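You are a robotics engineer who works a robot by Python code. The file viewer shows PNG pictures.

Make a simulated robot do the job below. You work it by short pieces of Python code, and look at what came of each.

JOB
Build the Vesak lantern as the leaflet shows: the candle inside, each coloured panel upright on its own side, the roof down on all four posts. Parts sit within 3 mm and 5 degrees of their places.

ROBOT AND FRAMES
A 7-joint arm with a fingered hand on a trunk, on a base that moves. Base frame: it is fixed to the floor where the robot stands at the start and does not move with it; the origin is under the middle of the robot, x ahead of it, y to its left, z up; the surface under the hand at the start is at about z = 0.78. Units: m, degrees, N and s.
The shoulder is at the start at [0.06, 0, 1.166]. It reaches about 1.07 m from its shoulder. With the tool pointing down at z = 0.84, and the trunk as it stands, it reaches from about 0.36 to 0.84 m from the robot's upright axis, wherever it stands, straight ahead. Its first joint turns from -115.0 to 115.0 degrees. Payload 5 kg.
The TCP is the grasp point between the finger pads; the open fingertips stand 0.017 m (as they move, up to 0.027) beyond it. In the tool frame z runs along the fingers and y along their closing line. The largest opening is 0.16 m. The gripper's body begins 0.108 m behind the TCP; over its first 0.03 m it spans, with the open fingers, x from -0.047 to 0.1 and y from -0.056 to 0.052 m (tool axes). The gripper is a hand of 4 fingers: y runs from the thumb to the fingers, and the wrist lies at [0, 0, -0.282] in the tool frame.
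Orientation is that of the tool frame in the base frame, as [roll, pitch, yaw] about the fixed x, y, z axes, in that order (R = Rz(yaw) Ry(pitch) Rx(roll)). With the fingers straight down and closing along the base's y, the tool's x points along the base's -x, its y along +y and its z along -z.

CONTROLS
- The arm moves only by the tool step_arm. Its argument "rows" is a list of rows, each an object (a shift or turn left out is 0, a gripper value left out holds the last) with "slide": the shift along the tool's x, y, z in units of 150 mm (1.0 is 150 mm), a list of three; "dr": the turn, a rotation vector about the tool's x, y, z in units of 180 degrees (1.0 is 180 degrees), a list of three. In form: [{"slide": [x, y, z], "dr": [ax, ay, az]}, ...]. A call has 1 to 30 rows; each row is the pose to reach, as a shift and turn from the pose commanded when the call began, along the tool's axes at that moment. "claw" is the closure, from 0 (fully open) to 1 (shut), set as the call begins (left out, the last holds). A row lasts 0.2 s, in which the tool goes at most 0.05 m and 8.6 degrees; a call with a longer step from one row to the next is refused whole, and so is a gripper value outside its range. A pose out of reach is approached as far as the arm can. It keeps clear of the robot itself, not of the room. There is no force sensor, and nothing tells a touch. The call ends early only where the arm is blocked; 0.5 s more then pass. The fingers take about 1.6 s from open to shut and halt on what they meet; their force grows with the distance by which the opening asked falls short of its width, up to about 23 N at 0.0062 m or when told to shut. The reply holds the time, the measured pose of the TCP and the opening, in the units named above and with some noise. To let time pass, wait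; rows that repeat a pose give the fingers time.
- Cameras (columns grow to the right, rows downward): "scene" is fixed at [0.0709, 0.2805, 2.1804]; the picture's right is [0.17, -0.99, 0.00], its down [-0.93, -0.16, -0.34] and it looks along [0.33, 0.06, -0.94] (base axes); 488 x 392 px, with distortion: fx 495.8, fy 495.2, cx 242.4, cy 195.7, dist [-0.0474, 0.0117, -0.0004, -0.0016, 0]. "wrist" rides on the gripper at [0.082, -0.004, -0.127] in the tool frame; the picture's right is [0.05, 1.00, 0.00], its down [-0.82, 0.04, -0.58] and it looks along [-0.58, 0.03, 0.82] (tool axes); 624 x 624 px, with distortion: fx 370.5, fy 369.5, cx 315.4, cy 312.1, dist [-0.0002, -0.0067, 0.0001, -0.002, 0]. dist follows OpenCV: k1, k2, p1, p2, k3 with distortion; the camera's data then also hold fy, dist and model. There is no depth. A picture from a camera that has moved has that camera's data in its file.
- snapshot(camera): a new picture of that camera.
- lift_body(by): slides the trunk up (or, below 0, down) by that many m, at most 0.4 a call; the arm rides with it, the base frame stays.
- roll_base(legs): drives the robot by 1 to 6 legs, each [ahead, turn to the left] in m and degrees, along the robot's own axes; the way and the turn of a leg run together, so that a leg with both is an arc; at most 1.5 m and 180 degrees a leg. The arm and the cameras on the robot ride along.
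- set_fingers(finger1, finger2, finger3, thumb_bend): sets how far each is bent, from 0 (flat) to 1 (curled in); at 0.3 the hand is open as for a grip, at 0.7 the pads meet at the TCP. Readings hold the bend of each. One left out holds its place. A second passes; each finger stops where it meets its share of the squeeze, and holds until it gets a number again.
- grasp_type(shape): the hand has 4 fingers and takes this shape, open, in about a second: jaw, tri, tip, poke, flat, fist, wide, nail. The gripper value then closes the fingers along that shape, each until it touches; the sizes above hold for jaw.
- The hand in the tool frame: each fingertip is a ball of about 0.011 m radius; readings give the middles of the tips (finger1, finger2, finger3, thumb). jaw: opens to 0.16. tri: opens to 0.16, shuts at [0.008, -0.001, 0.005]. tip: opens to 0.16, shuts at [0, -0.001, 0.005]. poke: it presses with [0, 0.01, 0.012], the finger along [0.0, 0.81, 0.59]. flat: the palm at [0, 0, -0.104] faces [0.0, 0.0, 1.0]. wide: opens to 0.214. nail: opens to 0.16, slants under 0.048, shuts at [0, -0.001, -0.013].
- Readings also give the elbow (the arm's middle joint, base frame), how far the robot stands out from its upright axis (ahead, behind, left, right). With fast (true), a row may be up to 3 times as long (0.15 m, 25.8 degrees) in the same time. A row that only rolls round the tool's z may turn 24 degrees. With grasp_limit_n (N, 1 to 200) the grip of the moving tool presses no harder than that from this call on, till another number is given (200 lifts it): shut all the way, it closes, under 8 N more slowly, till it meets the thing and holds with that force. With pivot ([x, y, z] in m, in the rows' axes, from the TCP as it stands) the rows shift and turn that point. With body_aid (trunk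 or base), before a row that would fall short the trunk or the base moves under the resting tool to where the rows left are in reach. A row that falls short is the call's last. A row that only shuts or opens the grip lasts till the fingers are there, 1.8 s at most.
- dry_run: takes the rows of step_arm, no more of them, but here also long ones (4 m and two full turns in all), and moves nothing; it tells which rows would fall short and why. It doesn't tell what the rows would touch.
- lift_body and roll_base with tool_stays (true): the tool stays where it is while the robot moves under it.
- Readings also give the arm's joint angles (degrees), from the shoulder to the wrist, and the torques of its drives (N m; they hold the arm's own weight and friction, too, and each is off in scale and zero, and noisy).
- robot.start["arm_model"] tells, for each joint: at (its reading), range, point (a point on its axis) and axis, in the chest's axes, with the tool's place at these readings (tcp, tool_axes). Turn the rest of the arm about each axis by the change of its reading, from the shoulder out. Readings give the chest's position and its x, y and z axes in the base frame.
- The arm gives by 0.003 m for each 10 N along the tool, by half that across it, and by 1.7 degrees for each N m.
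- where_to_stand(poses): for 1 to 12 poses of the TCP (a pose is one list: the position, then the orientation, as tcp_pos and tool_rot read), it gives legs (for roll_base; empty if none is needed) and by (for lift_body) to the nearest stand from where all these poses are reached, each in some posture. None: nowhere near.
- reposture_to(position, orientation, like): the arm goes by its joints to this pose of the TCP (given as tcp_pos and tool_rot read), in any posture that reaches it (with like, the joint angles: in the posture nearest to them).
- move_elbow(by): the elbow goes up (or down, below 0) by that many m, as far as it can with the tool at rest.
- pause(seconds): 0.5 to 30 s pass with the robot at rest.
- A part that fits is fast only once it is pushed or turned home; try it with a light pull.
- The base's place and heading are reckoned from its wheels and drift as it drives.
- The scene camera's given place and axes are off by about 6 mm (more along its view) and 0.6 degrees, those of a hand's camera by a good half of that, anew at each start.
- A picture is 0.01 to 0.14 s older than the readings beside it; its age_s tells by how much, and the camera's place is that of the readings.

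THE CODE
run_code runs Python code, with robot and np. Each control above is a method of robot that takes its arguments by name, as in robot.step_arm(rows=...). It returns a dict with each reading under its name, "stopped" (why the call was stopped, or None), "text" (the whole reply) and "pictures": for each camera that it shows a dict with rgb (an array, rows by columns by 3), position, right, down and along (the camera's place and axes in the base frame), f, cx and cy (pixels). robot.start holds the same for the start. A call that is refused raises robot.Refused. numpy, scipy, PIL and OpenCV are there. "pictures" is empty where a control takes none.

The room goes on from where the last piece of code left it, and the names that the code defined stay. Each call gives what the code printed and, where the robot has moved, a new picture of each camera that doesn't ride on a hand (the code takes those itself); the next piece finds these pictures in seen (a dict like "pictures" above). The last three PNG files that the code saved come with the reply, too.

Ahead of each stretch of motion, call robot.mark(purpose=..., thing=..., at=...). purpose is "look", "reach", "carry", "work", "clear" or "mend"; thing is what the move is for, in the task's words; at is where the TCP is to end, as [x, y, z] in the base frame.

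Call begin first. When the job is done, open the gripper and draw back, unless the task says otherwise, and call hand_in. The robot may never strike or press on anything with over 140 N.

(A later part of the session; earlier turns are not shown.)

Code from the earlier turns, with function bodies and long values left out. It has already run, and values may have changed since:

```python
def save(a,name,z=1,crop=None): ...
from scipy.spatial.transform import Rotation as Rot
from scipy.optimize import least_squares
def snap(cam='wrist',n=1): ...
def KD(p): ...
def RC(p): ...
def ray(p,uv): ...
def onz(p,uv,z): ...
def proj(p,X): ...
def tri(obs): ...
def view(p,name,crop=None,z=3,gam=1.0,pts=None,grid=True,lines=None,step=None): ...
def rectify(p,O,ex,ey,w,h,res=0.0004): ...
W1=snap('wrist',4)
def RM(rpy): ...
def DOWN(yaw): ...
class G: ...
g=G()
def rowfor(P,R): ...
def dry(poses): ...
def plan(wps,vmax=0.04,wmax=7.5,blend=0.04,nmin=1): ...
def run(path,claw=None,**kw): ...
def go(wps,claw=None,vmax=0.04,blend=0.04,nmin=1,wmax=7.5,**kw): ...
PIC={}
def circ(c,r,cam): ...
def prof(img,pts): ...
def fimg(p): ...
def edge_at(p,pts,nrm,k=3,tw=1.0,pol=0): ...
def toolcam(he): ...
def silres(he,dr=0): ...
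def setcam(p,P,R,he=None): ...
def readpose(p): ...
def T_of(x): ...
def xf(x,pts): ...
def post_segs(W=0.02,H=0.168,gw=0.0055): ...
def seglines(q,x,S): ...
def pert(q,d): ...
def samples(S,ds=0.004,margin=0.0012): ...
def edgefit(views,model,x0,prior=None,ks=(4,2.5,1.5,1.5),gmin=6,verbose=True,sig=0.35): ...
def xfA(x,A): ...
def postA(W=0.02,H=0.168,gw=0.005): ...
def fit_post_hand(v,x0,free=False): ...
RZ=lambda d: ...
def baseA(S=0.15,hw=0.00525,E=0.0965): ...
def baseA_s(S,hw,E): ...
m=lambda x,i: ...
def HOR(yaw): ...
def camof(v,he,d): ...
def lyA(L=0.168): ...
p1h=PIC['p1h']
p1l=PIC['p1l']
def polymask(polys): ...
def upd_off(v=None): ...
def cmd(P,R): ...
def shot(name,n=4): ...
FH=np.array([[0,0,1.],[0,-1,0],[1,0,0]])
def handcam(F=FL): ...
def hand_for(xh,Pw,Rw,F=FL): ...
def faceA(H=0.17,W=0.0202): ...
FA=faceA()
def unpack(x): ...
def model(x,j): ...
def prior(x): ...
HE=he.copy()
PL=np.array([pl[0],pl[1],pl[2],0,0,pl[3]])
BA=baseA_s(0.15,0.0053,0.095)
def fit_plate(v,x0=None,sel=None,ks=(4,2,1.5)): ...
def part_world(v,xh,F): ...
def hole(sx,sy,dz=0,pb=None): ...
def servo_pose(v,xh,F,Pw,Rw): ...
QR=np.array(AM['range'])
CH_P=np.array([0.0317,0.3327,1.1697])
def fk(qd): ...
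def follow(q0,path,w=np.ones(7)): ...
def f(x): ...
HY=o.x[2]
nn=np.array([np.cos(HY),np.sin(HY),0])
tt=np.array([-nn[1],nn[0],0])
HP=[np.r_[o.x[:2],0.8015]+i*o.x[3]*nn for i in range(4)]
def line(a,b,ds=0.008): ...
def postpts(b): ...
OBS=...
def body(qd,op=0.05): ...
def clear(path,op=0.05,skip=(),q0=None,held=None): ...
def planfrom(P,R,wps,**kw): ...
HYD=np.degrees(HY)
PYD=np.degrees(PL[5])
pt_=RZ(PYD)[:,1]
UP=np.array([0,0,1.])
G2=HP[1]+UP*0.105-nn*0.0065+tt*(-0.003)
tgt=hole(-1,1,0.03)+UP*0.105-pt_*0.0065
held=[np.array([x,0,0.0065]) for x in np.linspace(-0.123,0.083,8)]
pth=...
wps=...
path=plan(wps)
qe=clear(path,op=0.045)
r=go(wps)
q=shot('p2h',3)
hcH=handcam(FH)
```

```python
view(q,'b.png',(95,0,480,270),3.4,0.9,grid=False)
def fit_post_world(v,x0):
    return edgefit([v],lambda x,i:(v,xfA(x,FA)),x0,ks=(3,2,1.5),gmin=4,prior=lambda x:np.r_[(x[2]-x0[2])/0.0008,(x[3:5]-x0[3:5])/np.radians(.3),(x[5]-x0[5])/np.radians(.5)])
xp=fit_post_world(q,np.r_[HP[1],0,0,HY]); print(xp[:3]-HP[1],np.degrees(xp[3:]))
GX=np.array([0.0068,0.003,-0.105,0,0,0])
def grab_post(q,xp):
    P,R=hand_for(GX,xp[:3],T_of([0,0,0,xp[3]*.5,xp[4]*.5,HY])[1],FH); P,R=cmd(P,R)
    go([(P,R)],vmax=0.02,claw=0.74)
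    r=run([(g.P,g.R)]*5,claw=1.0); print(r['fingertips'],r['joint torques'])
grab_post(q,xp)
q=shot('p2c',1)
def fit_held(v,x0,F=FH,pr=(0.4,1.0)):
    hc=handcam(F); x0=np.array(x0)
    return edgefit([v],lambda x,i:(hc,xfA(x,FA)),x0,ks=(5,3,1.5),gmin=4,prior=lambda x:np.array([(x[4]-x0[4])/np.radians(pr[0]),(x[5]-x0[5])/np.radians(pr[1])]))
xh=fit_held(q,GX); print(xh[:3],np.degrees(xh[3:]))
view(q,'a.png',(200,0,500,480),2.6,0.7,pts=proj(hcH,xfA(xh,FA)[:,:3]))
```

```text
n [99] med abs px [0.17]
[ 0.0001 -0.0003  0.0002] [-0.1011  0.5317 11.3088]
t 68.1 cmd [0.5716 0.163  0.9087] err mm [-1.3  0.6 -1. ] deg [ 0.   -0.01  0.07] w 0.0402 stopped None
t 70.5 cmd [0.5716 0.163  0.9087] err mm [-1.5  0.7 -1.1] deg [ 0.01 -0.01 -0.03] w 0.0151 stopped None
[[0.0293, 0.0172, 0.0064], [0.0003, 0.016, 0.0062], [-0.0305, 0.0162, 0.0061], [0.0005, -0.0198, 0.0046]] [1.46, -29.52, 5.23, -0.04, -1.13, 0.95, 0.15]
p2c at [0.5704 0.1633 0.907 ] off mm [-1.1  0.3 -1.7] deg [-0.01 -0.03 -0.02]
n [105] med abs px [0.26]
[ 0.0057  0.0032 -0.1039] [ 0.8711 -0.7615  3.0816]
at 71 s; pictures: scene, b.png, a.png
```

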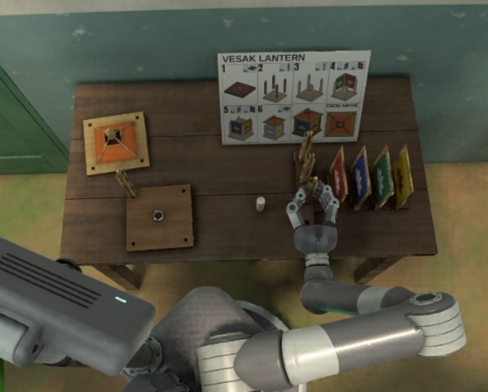

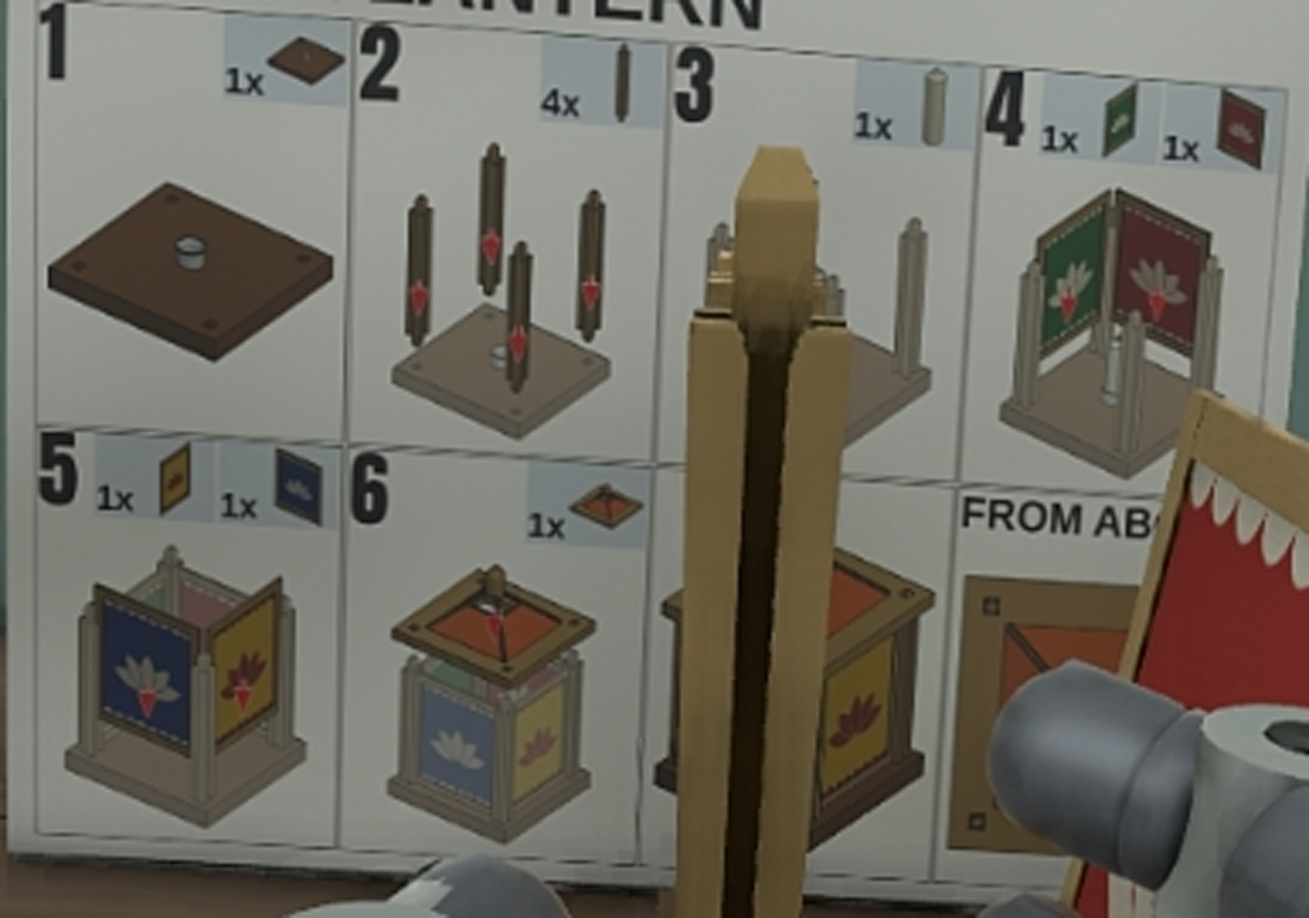

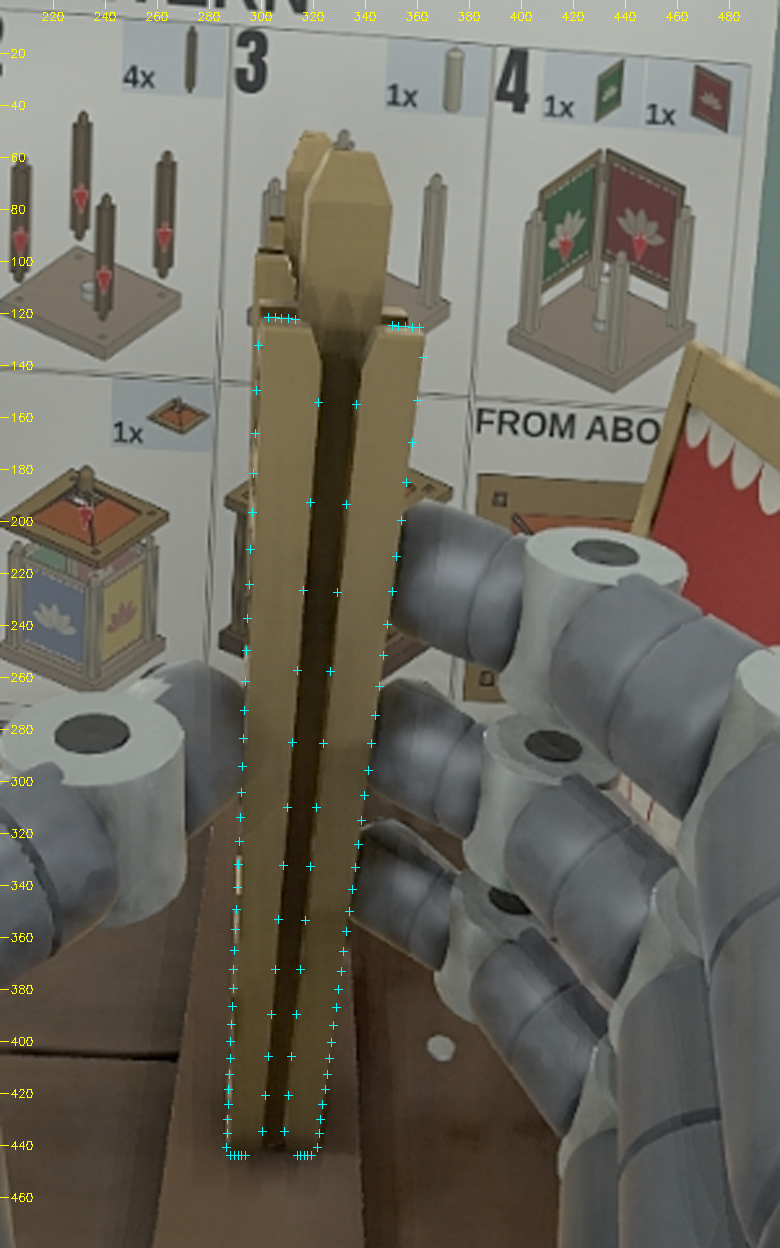

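```python
def faceA2(H=0.17,W=0.0202):
    w=W/2; A=[]
    for sy in (-1,1):
        A.append(samples([((-w,sy*w,0.002),(-w,sy*w,H-0.002))],0.005))
        A.append(samples([((-w,sy*0.0024,0.008),(-w,sy*0.0024,H-0.008))],0.012))
        A.append(samples([((-w,sy*w,0),(-w,sy*0.0048,0))],0.0007,0.001))
        A.append(samples([((-w+0.0053,sy*w,H),(-w+0.0053,sy*0.0058,H))],0.0007,0.001))
    return np.vstack(A)
FA=faceA2()
xh=fit_held(q,GX); print(xh[:3],np.degrees(xh[3:]))
xh=np.r_[0.0062,0.003,-0.1052,np.radians([0.4,0,0])]
tgt=cmd(*hand_for(xh,hole(-1,1,0.028),RZ(PYD+90),FH))
wps=[(g.P+UP*0.055,g.R),(g.P+UP*0.11-nn*0.03+tt*0.04,HOR(HYD+10)),([0.47,0.42,1.0],HOR(62)),(tgt[0]+UP*0.04-pt_*0.01,tgt[1]),tgt]
qe=clear(plan(wps),op=0.02,skip=['h1'],held=held)
robot.mark(purpose='carry',thing='second post',at=(tgt[0]-UP*0.028).round(3).tolist())
r=go(wps,wmax=7); print(r['joint angles'],r['elbow'],r['fingertips'])
q=shot('j1',2)
view(q,'a.png',None,2,0.7,pts=np.vstack([proj(q,xfA(PL,BA)[:,:3]),proj(hcH,xfA(xh,FA)[:,:3])]))
```

```text
n [102] med abs px [0.25]
[ 0.0055  0.0032 -0.1036] [ 0.8946 -0.5933  3.1869]
18 rows; {'candle': (0.027, 'held', 6), 'h2': (0.04, 'fing', 0), 'cup': (0.057, 'held', 13), 'red': (0.021, 'fing', 0), 'table': (0.011, 'held', 0), 'axis': (0.289, 5)}
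  end q [ -10.   69.   33.  125.   47.   69. -105.] elbow [0.427 0.159 1.277] limit margin [ 73.  68. 113.   3.  75.  74.  28.]
t 74.8 cmd [0.3727 0.6335 0.9369] err mm [-2.7  0.3  1. ] deg [ 0.19  0.09 -0.07] w 0.0151 stopped None
[-10.2, 69.0, 33.0, 125.2, 47.3, 68.2, -105.3] [0.4276, 0.1568, 1.2715] [[0.03, 0.0163, 0.0063], [0.0003, 0.016, 0.0062], [-0.0305, 0.0162, 0.0061], [0.0005, -0.0198, 0.0046]]
j1 at [0.3701 0.6337 0.9374] off mm [-2.6  0.2  0.4] deg [ 0.12  0.2  -0.04]
at 75 s; pictures: scene, a.png
```

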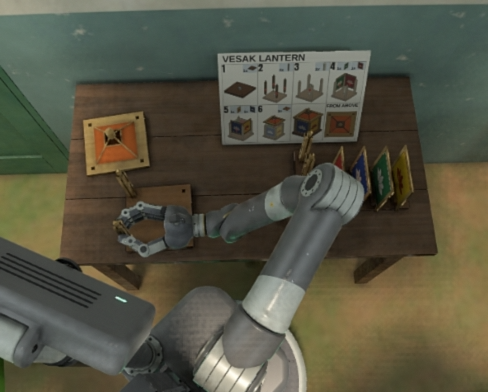

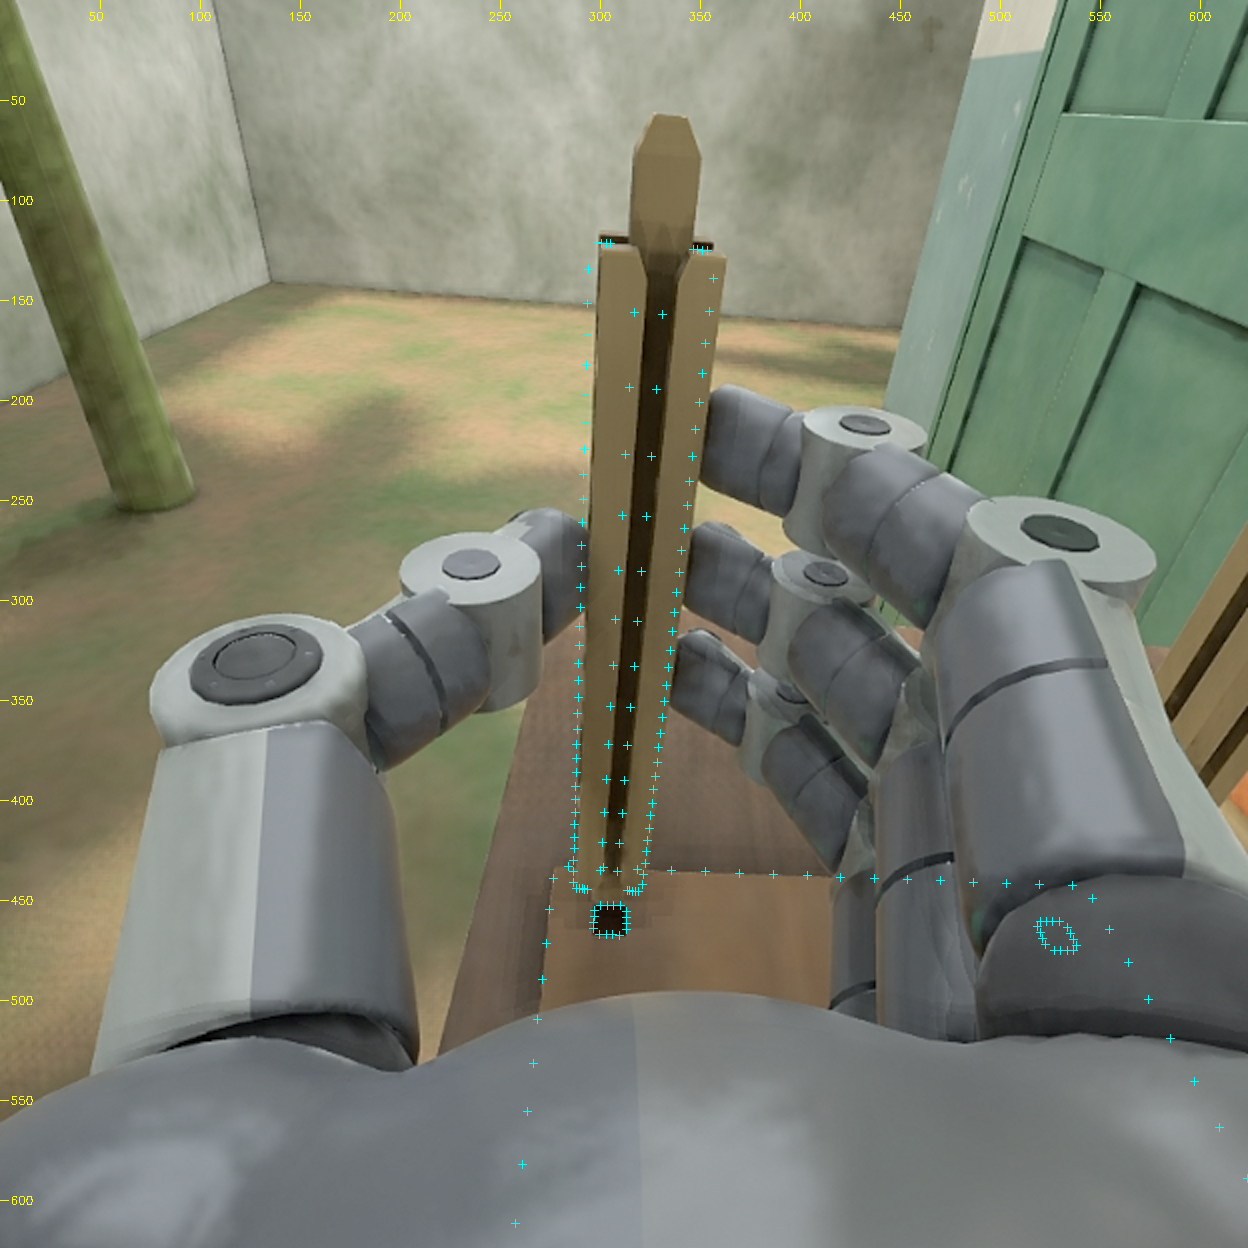

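```python
def faceA3(H=0.17,W=0.0202):
    w=W/2; A=[faceA2(H,W)]
    for sy in (-1,1):
        A.append(samples([((-0.005,sy*0.005,H+0.003),(-0.005,sy*0.005,H+0.0115))],0.0006,0.0005))
        A.append(samples([((w,sy*w,H),(w,sy*0.0065,H))],0.0006,0.0008))
    return np.vstack(A)
FA=faceA3()
xh=fit_held(q,np.r_[0.0062,0.0032,-0.1048,np.radians([0.85,0,3])],pr=(0.6,3)); print(xh[:3],np.degrees(xh[3:]),np.degrees(g.sd[3:]))
view(q,'a.png',(280,45,385,150),10,0.7,pts=proj(hcH,xfA(xh,FA)[:,:3]))
MH=polymask([[(60,380),(190,370),(212,540),(40,560)],[(284,0),(365,0),(326,447),(313,454),(295,454),(284,447)],[(0,530),(230,490),(624,490),(624,624),(0,624)],[(330,190),(624,190),(624,624),(410,624),(410,440),(330,350)]])
q['mask']=MH; pb=fit_plate(q); del q['mask']; print('plate',pb[:3]-PL[:3],np.degrees(pb[5]-PL[5]))
Pw,Rw=part_world(q,xh,FH); print('post bottom - hole (mm)',(Pw-hole(-1,1,0,pb))*1000,'tilt',Rw[:,2],'yaw',np.degrees(np.arctan2(Rw[1,0],Rw[0,0])),g.last['joint torques'])
view(q,'b.png',(260,410,360,500),10,0.7,pts=np.vstack([proj(q,xfA(pb,BA)[:,:3]),proj(hcH,xfA(xh,FA)[:,:3])]))
```

```text
n [133] med abs px [0.32]
[ 0.0066  0.0031 -0.1052] [ 0.647  -1.7331  4.9645] [0.0196 0.1161 0.4137]
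n [21] med abs px [0.12]
plate [ 0.     -0.0003  0.    ] 0.06025009912977462
post bottom - hole (mm) [-1.9606  0.9171 30.1322] tilt [ 0.0154 -0.0306  0.9994] yaw 108.69449994394704 [0.3, -29.08, 6.3, -1.19, 0.49, 1.5, 0.04]
at 75 s; pictures: a.png, b.png
```

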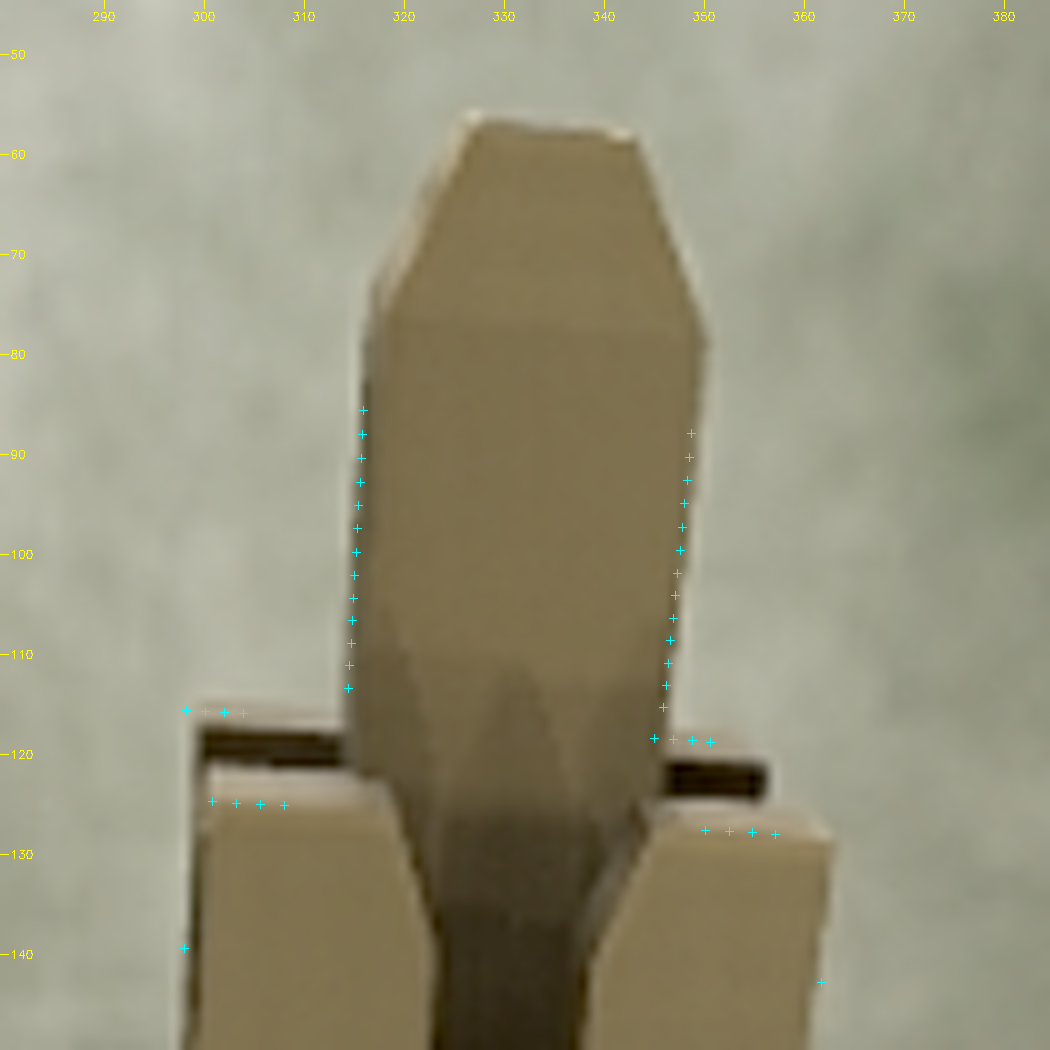

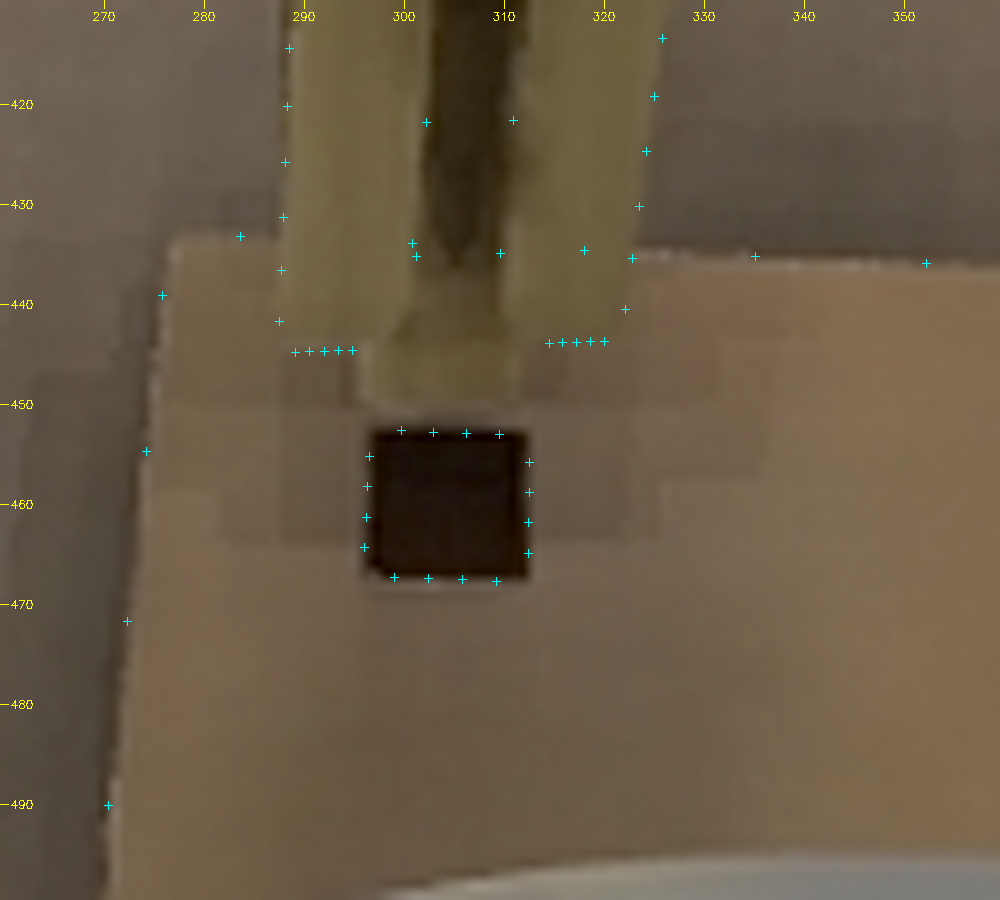

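```python
H=0.17;w=0.01
ptsP=[(-w,w,H),(-w,-w,H),(-0.0047,w,H),(-0.0047,-w,H),(0.0047,w,H),(0.0047,-w,H),(-0.005,0.005,H+0.014),(-0.005,-0.005,H+0.014),(-w,w,0),(-w,-w,0)]
uv=np.array([(299.9,125.0),(363,128.6),(300.0,121.3),(359.9,125),(299.5,117.2),(356.3,121),(318.3,76.3),(350.3,78.2),(288,443.6),(322.2,443.6)])
def pnp_post(uv,x0):
    def f(x):
        X=np.array(ptsP); X[6:8,2]=H+x[6]
        return np.r_[(proj(hcH,xf(x[:6],X))-uv).ravel()/0.4,(x[2]-x0[2])/0.0007]
    o=least_squares(f,np.r_[x0,0.014],x_scale=1e-3); print(o.x[:3],np.degrees(o.x[3:6]),o.x[6],(o.fun*.4).round(1),np.degrees(np.sqrt(np.diag(np.linalg.inv(o.jac.T@o.jac)))[3:6])); return o.x[:6]
xh=pnp_post(uv,np.r_[0.0062,0.0032,-0.1052,0,0,0])
Pw,Rw=part_world(q,xh,FH); print('post bottom - hole (mm)',(Pw-hole(-1,1,0,pb))*1000,'tilt',Rw[:,2],'yaw',np.degrees(np.arctan2(Rw[1,0],Rw[0,0])))
def faceA4(H=0.17,W=0.02):
    w=W/2; A=[]
    for sy in (-1,1):
        if sy<0: A.append(samples([((-w,sy*w,0.002),(-w,sy*w,H-0.002))],0.005))
        A.append(samples([((-w,sy*0.0024,0.008),(-w,sy*0.0024,H-0.008))],0.008))
        A.append(samples([((-w,sy*w,0),(-w,sy*0.0048,0))],0.0007,0.001))
        for xx_ in (-0.0047,0.0047): A.append(samples([((xx_,sy*w,H),(xx_,sy*0.0065,H))],0.0007,0.0008))
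    return np.vstack(A)
```

```text
[ 0.0068  0.0024 -0.1053] [ 0.6446 -0.3138  3.204 ] 0.01307393087334576 [ 0.4 -0.4 -0.3  0.1  0.   0.3  0.3  0.6  0.  -0.4 -0.  -0.3 -0.3 -0.3
 -0.2  0.3  0.2  0.1 -0.1 -0.1 -0. ] [0.0583 0.1947 0.4537]
post bottom - hole (mm) [-1.3724  1.2699 30.0422] tilt [ 0.0094 -0.0066  0.9999] yaw 106.93419058329775
at 75 s; pictures: none, as the robot has not moved
```

```python
FA=faceA4()
def fit_held(v,x0,F=FH,pr=(0.3,0.7),ks=(2,1.5)):
    hc=handcam(F); x0=np.array(x0)
    return edgefit([v],lambda x,i:(hc,xfA(x,FA)),x0,ks=ks,gmin=4,prior=lambda x:np.array([(x[4]-x0[4])/np.radians(pr[0]),(x[5]-x0[5])/np.radians(pr[1])]))
def check(name,sx,sy,xh,mask=None):
    q=shot(name,2); q['mask']=mask or MH; pb=fit_plate(q); del q['mask']
    xh=fit_held(q,xh); Pw,Rw=part_world(q,xh,FH); e=Pw-hole(sx,sy,0,pb)
    print('plate',((pb[:3]-PL[:3])*1000).round(1),'held',xh[:3],np.degrees(xh[3:]).round(1),'\n foot-hole mm',(e*1000).round(1),'tilt',Rw[:2,2],'yaw',round(np.degrees(np.arctan2(Rw[1,0],Rw[0,0])),1),g.last['joint torques'])
    view(q,name+'.png',(260,400,360,490),7,0.7,pts=np.vstack([proj(q,xfA(pb,BA)[:,:3]),proj(hcH,xfA(xh,FA)[:,:3])]))
    return q,pb,xh,e
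r=go([servo_pose(q,xh,FH,hole(-1,1,0.0215,pb),RZ(90+PYD))],vmax=0.008,wmax=2)
q,pb,xh,e=check('j2',-1,1,xh)
if np.linalg.norm(e[:2])<0.0018:
    d=-0.7*e*[1,1,0]
    r=go([(g.P+d-UP*0.004,g.R),(g.P+d-UP*(e[2]+0.003),g.R)],vmax=0.006)
    q,pb,xh,e=check('j3',-1,1,xh)
```

```text
t 75.9 cmd [0.3727 0.6328 0.9284] err mm [-1.1  2.1  0.2] deg [ 0.23  0.4  -0.08] w 0.0151 stopped None
j2 at [0.3713 0.6342 0.9283] off mm [-1.5  1.5 -0.1] deg [ 0.21  0.38 -0.03]
n [14] med abs px [0.21]
n [86] med abs px [0.23]
plate [-0.5  0.5 -0. ] held [ 0.0062  0.0028 -0.1051] [ 0.8 -0.3  3.4] 
 foot-hole mm [ 0.9 -0.2 21.1] tilt [ 0.0051 -0.0008] yaw 104.0 [1.06, -30.04, 6.25, -0.7, 0.14, 1.48, 0.09]
t 77.5 cmd [0.3721 0.6329 0.9043] err mm [-1.1  1.8  2.3] deg [0.41 0.3  0.02] w 0.0151 stopped None
j3 at [0.3703 0.6347 0.9066] off mm [-1.8  1.7  2.3] deg [0.44 0.29 0.01]
n [9] med abs px [0.07]
n [89] med abs px [0.2]
plate [-0.5 -0.1  0. ] held [ 0.0052  0.0029 -0.1047] [0.8 0.  2.7] 
 foot-hole mm [ 0.2  0.3 -0.2] tilt [0.0034 0.0011] yaw 103.3 [1.48, -28.14, 4.31, -1.28, 0.19, -0.01, 0.15]
at 77 s; pictures: scene, j2.png, j3.png
```

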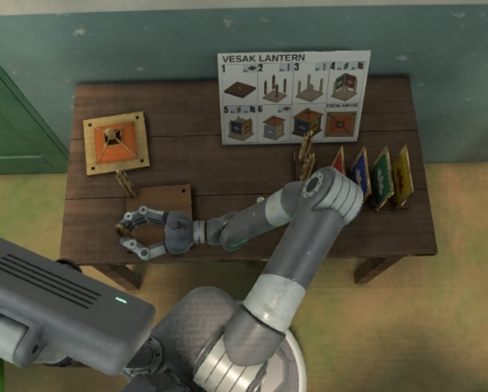

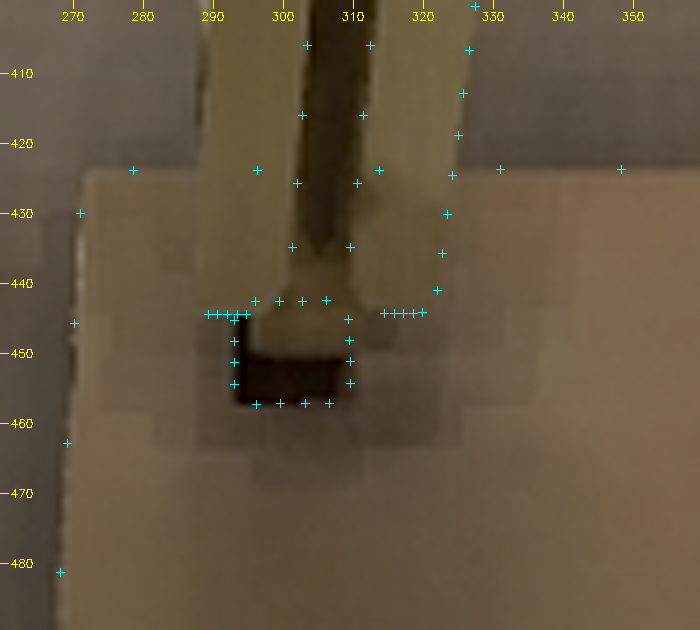

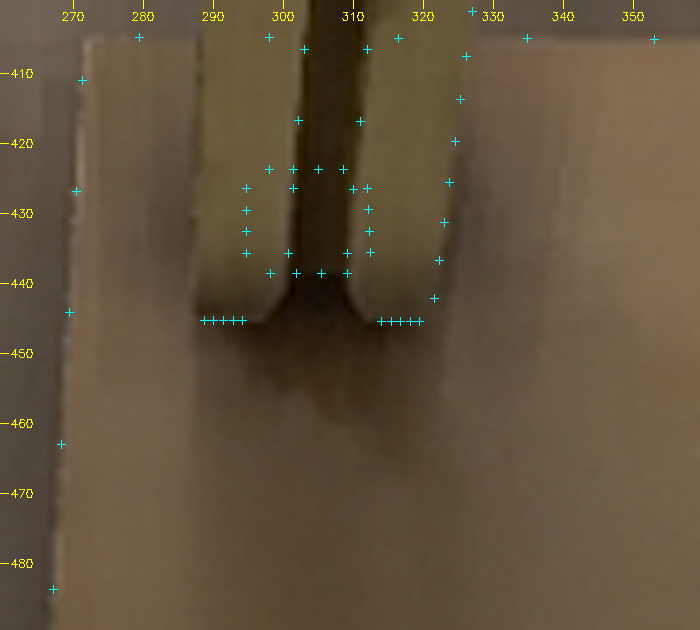

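```python
del OBS['h1']; OBS['NL']=postpts(hole(-1,1))
G3=HP[2]+UP*0.105-nn*0.0065-tt*0.003
wps=[(g.P-pt_*0.045+UP*0.035,g.R),([0.49,0.45,0.965],HOR(75)),([0.56,0.29,0.965],HOR(35)),cmd(G3-nn*0.052+UP*0.03+tt*0.008,HOR(HYD+1)),cmd(G3-nn*0.045,HOR(HYD))]
path=plan(wps); qe=clear(path,op=0.045)
pth=planfrom(*path[-1],[(G3,HOR(HYD))]); qe=clear(pth,q0=qe,op=0.04)
tg=hole(-1,-1,0.03)+UP*0.105-pt_*0.0065
pth=planfrom(G3,HOR(HYD),[(G3+UP*0.055,HOR(HYD)),(G3+UP*0.115-nn*0.02+tt*0.04,HOR(HYD+12)),([0.52,0.37,1.015],HOR(65)),(tg+UP*0.04-pt_*0.005,HOR(PYD+88)),(tg,HOR(PYD+88)),(tg-UP*0.03,HOR(PYD+88))]); qe=clear(pth,q0=qe,op=0.02,skip=['h2'],held=held)
```

```text
18 rows; {'candle': (0.056, 'fing', 17), 'h2': (0.023, 'fing', 17), 'cup': (0.047, 'fing', 0), 'red': (0.011, 'fing', 17), 'NL': (0.002, 'fing', 0), 'axis': (0.306, 15)}
  end q [  35.   72.   26.  130.   89.   89. -145.] elbow [ 0.224 -0.054  1.25 ] limit margin [ 77.  78. 116.  11.  75.  75.  27.]
3 rows; {'candle': (0.056, 'fing', 0), 'h2': (-0.001, 'fing', 1), 'h3': (0.044, 'fing', 2), 'red': (0.012, 'fing', 0), 'axis': (0.32, 0)}
  end q [  30.   72.   29.  127.   96.   87. -143.] elbow [ 0.254 -0.04   1.251] limit margin [ 78.  83. 118.  17.  68.  75.  28.]
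18 rows; {'candle': (0.034, 'held', 7), 'h3': (0.042, 'fing', 0), 'red': (0.019, 'fing', 0), 'table': (0.0, 'held', 17), 'axis': (0.318, 15)}
  end q [  6.  71.  28. 118.  23.  79. -98.] elbow [0.374 0.06  1.261] limit margin [ 79.  70. 115.  11.  66.  77.  30.]
at 77 s; pictures: none, as the robot has not moved
```

```python
p2h=PIC['p2h']
Xn,rs=tri([(W1,(510.8,225.3)),(p2h,(549,166)),(p1l,(184.5,244))]); print('red near top',Xn,rs,(Xn-HP[0])@tt,(Xn-HP[0])@nn)
Xf,rs=tri([(p1l,(208,384)),(p2h,(450.5,115.5)),(p1h,(211.5,402))]); print('red far top',Xf,rs,(Xf-HP[0])@tt,(Xf-HP[0])@nn)
tc=toolcam(HE)
for nm,uv,xp_ in [('f1 hub2 centre',(577,276),0.043),('f1 hub2 outer',(628,292),0.043),('f1 hub1',(481,217),0.041),('thumb hub2',(93,338),0.016),('thumb outer',(37,355),0.016)]:
    d=ray(tc,uv)[0]; print(nm,tc['position']+d*(xp_-tc['position'][0])/d[0])
```

```text
red near top [0.5577 0.074  0.9551] [array([0.8013, 0.5051]), array([-0.9492,  1.0342]), array([-1.0126, -0.4452])] -0.08974325740014813 0.030193972929480888
red far top [0.6938 0.0999 0.9547] [array([-1.5446,  0.5314]), array([-2.6405, -0.4234]), array([-0.4447, -1.1401])] -0.09058637958923951 0.1687054028808673
f1 hub2 centre [ 0.043  0.061 -0.055]
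f1 hub2 outer [ 0.043   0.0696 -0.0615]
f1 hub1 [ 0.041   0.0529 -0.0126]
thumb hub2 [ 0.016  -0.064  -0.0554]
thumb outer [ 0.016  -0.0747 -0.0631]
at 77 s; pictures: none, as the robot has not moved
```

```python
robot.mark(purpose='clear',thing='second post',at=(g.P-pt_*0.045+UP*0.035).round(3).tolist())
r=run([(g.P+UP*0.002,g.R)]*3,claw=0.72); print(r['fingertips'])
robot.mark(purpose='reach',thing='third post',at=G3.round(3).tolist())
g.off=np.array([-0.0014,0.001,-0.0015]); g.offR=np.eye(3)
wps=[(g.P-pt_*0.045+UP*0.035,g.R),([0.49,0.45,0.965],HOR(75)),([0.56,0.29,0.965],HOR(35)),cmd(G3-nn*0.052+UP*0.03+tt*0.01,HOR(HYD)),cmd(G3-nn*0.045+tt*0.001,HOR(HYD))]
r=go(wps); print(r['joint angles'],r['elbow'])
q=shot('p3h',2)
FA=faceA4(); xp=fit_post_world(q,np.r_[HP[2],0,0,HY]); print(xp[:3]-HP[2],np.degrees(xp[3:]))
view(q,'a.png',None,1.6,0.7,pts=proj(q,xfA(xp,FA)[:,:3]))
if np.linalg.norm(xp[:3]-HP[2])<0.003:
    grab_post(q,xp); q=shot('p3c',1)
    xh=fit_held(q,GX+[0,0,0,0.008,0,0.03],ks=(4,2,1.5),pr=(0.4,2)); print(xh[:3],np.degrees(xh[3:]))
    view(q,'b.png',(240,40,420,470),3,0.7,pts=proj(hcH,xfA(xh,FA)[:,:3]))
```

```text
t 78.5 cmd [0.3721 0.6329 0.9063] err mm [-0.9  1.8  0. ] deg [ 0.19  0.31 -0.08] w 0.0407 stopped None
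[[0.03, 0.0305, 0.0068], [0.0, 0.0299, 0.0073], [-0.0298, 0.03, 0.0059], [0.0005, -0.0336, 0.0046]]
t 82.7 cmd [0.5914 0.1688 0.908 ] err mm [-4.   1.5  0.6] deg [0.   0.1  0.29] w 0.0443 stopped None
[34.9, 72.0, 25.8, 131.4, 89.3, 88.8, -144.8] [0.2232, -0.0554, 1.2502]
p3h at [0.5877 0.1704 0.9078] off mm [-3.7  1.7 -0.2] deg [0.01 0.08 0.26]
n [88] med abs px [0.16]
[ 0.001  -0.0002  0.0004] [ 0.0851 -0.2358 10.9063]
t 84.1 cmd [0.6385 0.1755 0.9071] err mm [-2.9  1.7 -2.5] deg [-0.    0.29  0.05] w 0.0422 stopped None
t 86.3 cmd [0.6385 0.1755 0.9071] err mm [-3.   1.9 -2.4] deg [-0.04  0.4  -0.05] w 0.017 stopped None
[[0.0297, 0.016, 0.0062], [0.0006, 0.0157, 0.0055], [-0.0298, 0.0161, 0.0065], [0.0004, -0.0216, 0.0031]] [0.62, -31.44, 5.84, -1.16, -0.97, 0.93, 0.06]
p3c at [0.6361 0.1774 0.9045] off mm [-2.4  1.9 -2.6] deg [-0.01  0.36 -0.05]
n [92] med abs px [0.22]
[ 0.0063  0.0028 -0.1041] [ 0.6565 -0.4858  3.9717]
at 86 s; pictures: scene, a.png, b.png
```

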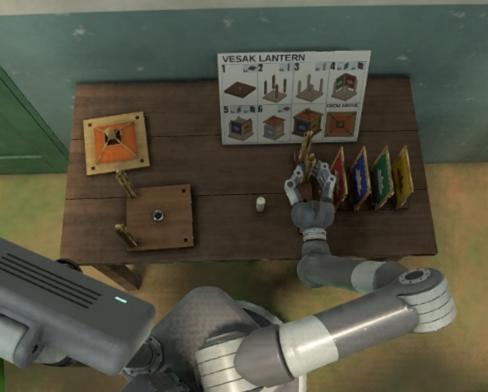

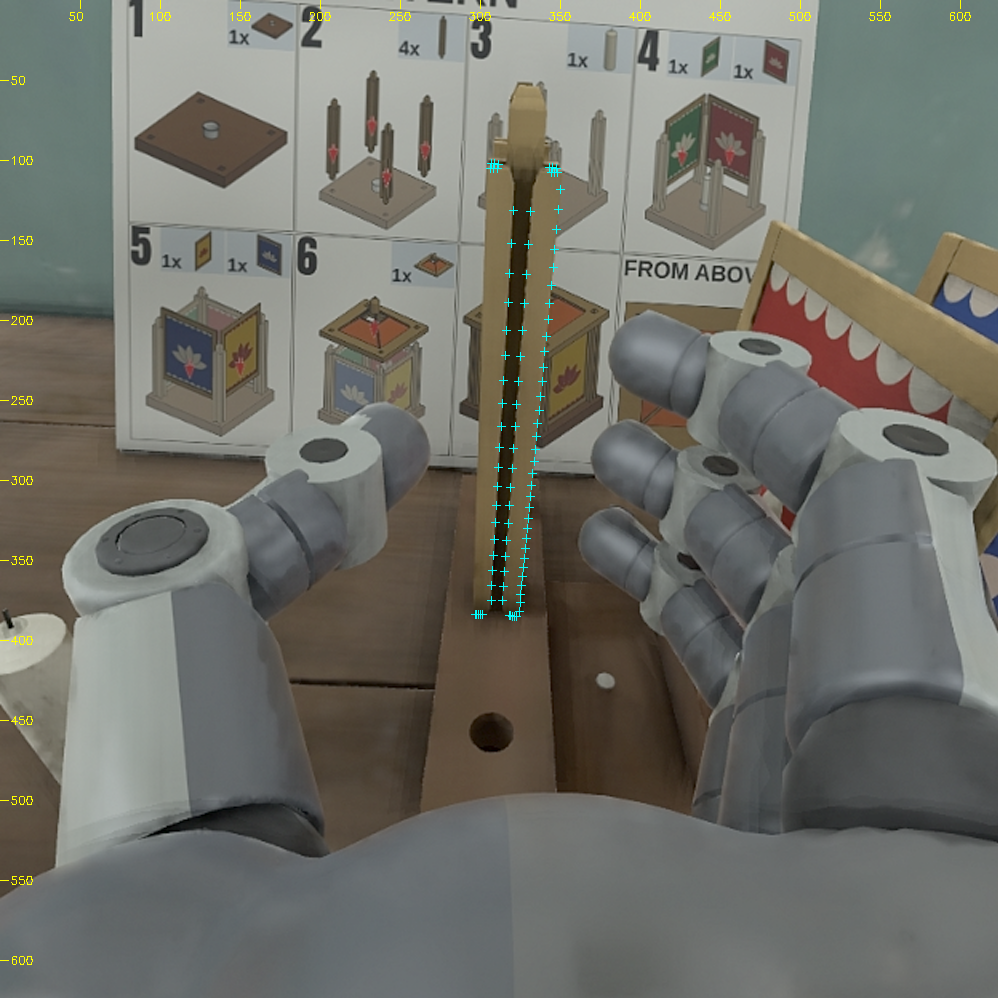

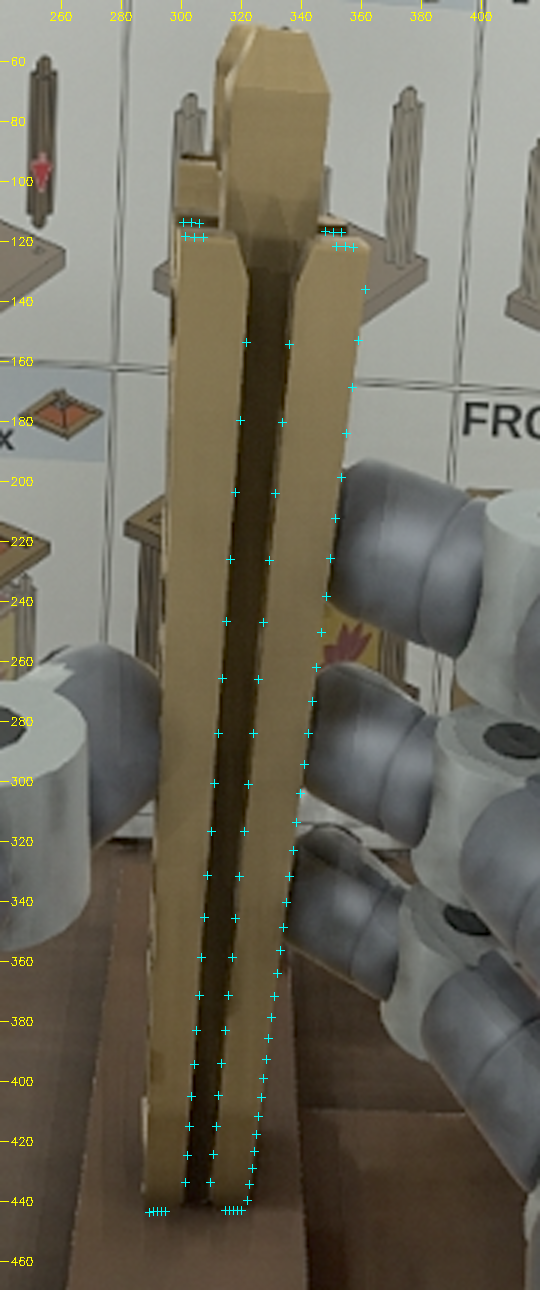

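```python
xh=np.r_[0.0062,0.0028,-0.103,np.radians([0.65,-0.2,3.5])]
g.off=np.array([-0.002,0.001,0.0]); g.offR=Rot.from_rotvec(np.radians([0.15,0.25,0])).as_matrix()
tgt=cmd(*hand_for(xh,hole(-1,-1,0.025),RZ(PYD+90),FH))
wps=[(g.P+UP*0.055,g.R),(g.P+UP*0.115-nn*0.02+tt*0.04,HOR(HYD+12)),([0.52,0.37,1.015],HOR(65)),(tgt[0]+UP*0.04-pt_*0.005,tgt[1]),tgt]
qe=clear(plan(wps),op=0.02,skip=['h2'],held=held)
robot.mark(purpose='carry',thing='third post',at=(tgt[0]-UP*0.025).round(3).tolist())
r=go(wps,wmax=7); print(r['joint angles'],r['elbow'],r['fingertips'])
q,pb,xh,e=check('k1',-1,-1,xh)
view(q,'a.png',None,2,0.7,pts=np.vstack([proj(q,xfA(pb,BA)[:,:3]),proj(hcH,xfA(xh,FA)[:,:3])]))
view(q,'b.png',(280,40,385,150),8,0.7,pts=proj(hcH,xfA(xh,FA)[:,:3]))
```

```text
17 rows; {'candle': (0.034, 'held', 7), 'h3': (0.038, 'fing', 0), 'red': (0.017, 'fing', 0), 'table': (0.01, 'held', 0), 'axis': (0.32, 15)}
  end q [  7.  67.  29. 121.  25.  78. -99.] elbow [0.364 0.059 1.285] limit margin [ 79.  70. 115.  11.  65.  77.  30.]
t 90.3 cmd [0.4082 0.4872 0.9301] err mm [-2.8  1.6 -0.4] deg [ 0.2   0.03 -0.25] w 0.0169 stopped None
[7.3, 67.6, 28.9, 121.2, 25.4, 77.9, -99.4] [0.3646, 0.0595, 1.2814] [[0.0297, 0.016, 0.0062], [0.0006, 0.0157, 0.0055], [-0.0296, 0.0158, 0.0058], [0.0004, -0.0216, 0.0031]]
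k1 at [0.4058 0.4883 0.9288] off mm [-2.4  1.1 -1.3] deg [ 0.26  0.   -0.19]
n [28] med abs px [0.17]
n [87] med abs px [0.19]
plate [ 0.1 -0.4 -0.2] held [ 0.0058  0.003  -0.1031] [ 0.8 -0.2  3.3] 
 foot-hole mm [-0.2  0.4 23.9] tilt [-0.0013 -0.0021] yaw 103.3 [0.63, -30.85, 5.48, -0.92, 1.06, 1.58, 0.19]
at 90 s; pictures: scene, k1.png, a.png, b.png
```

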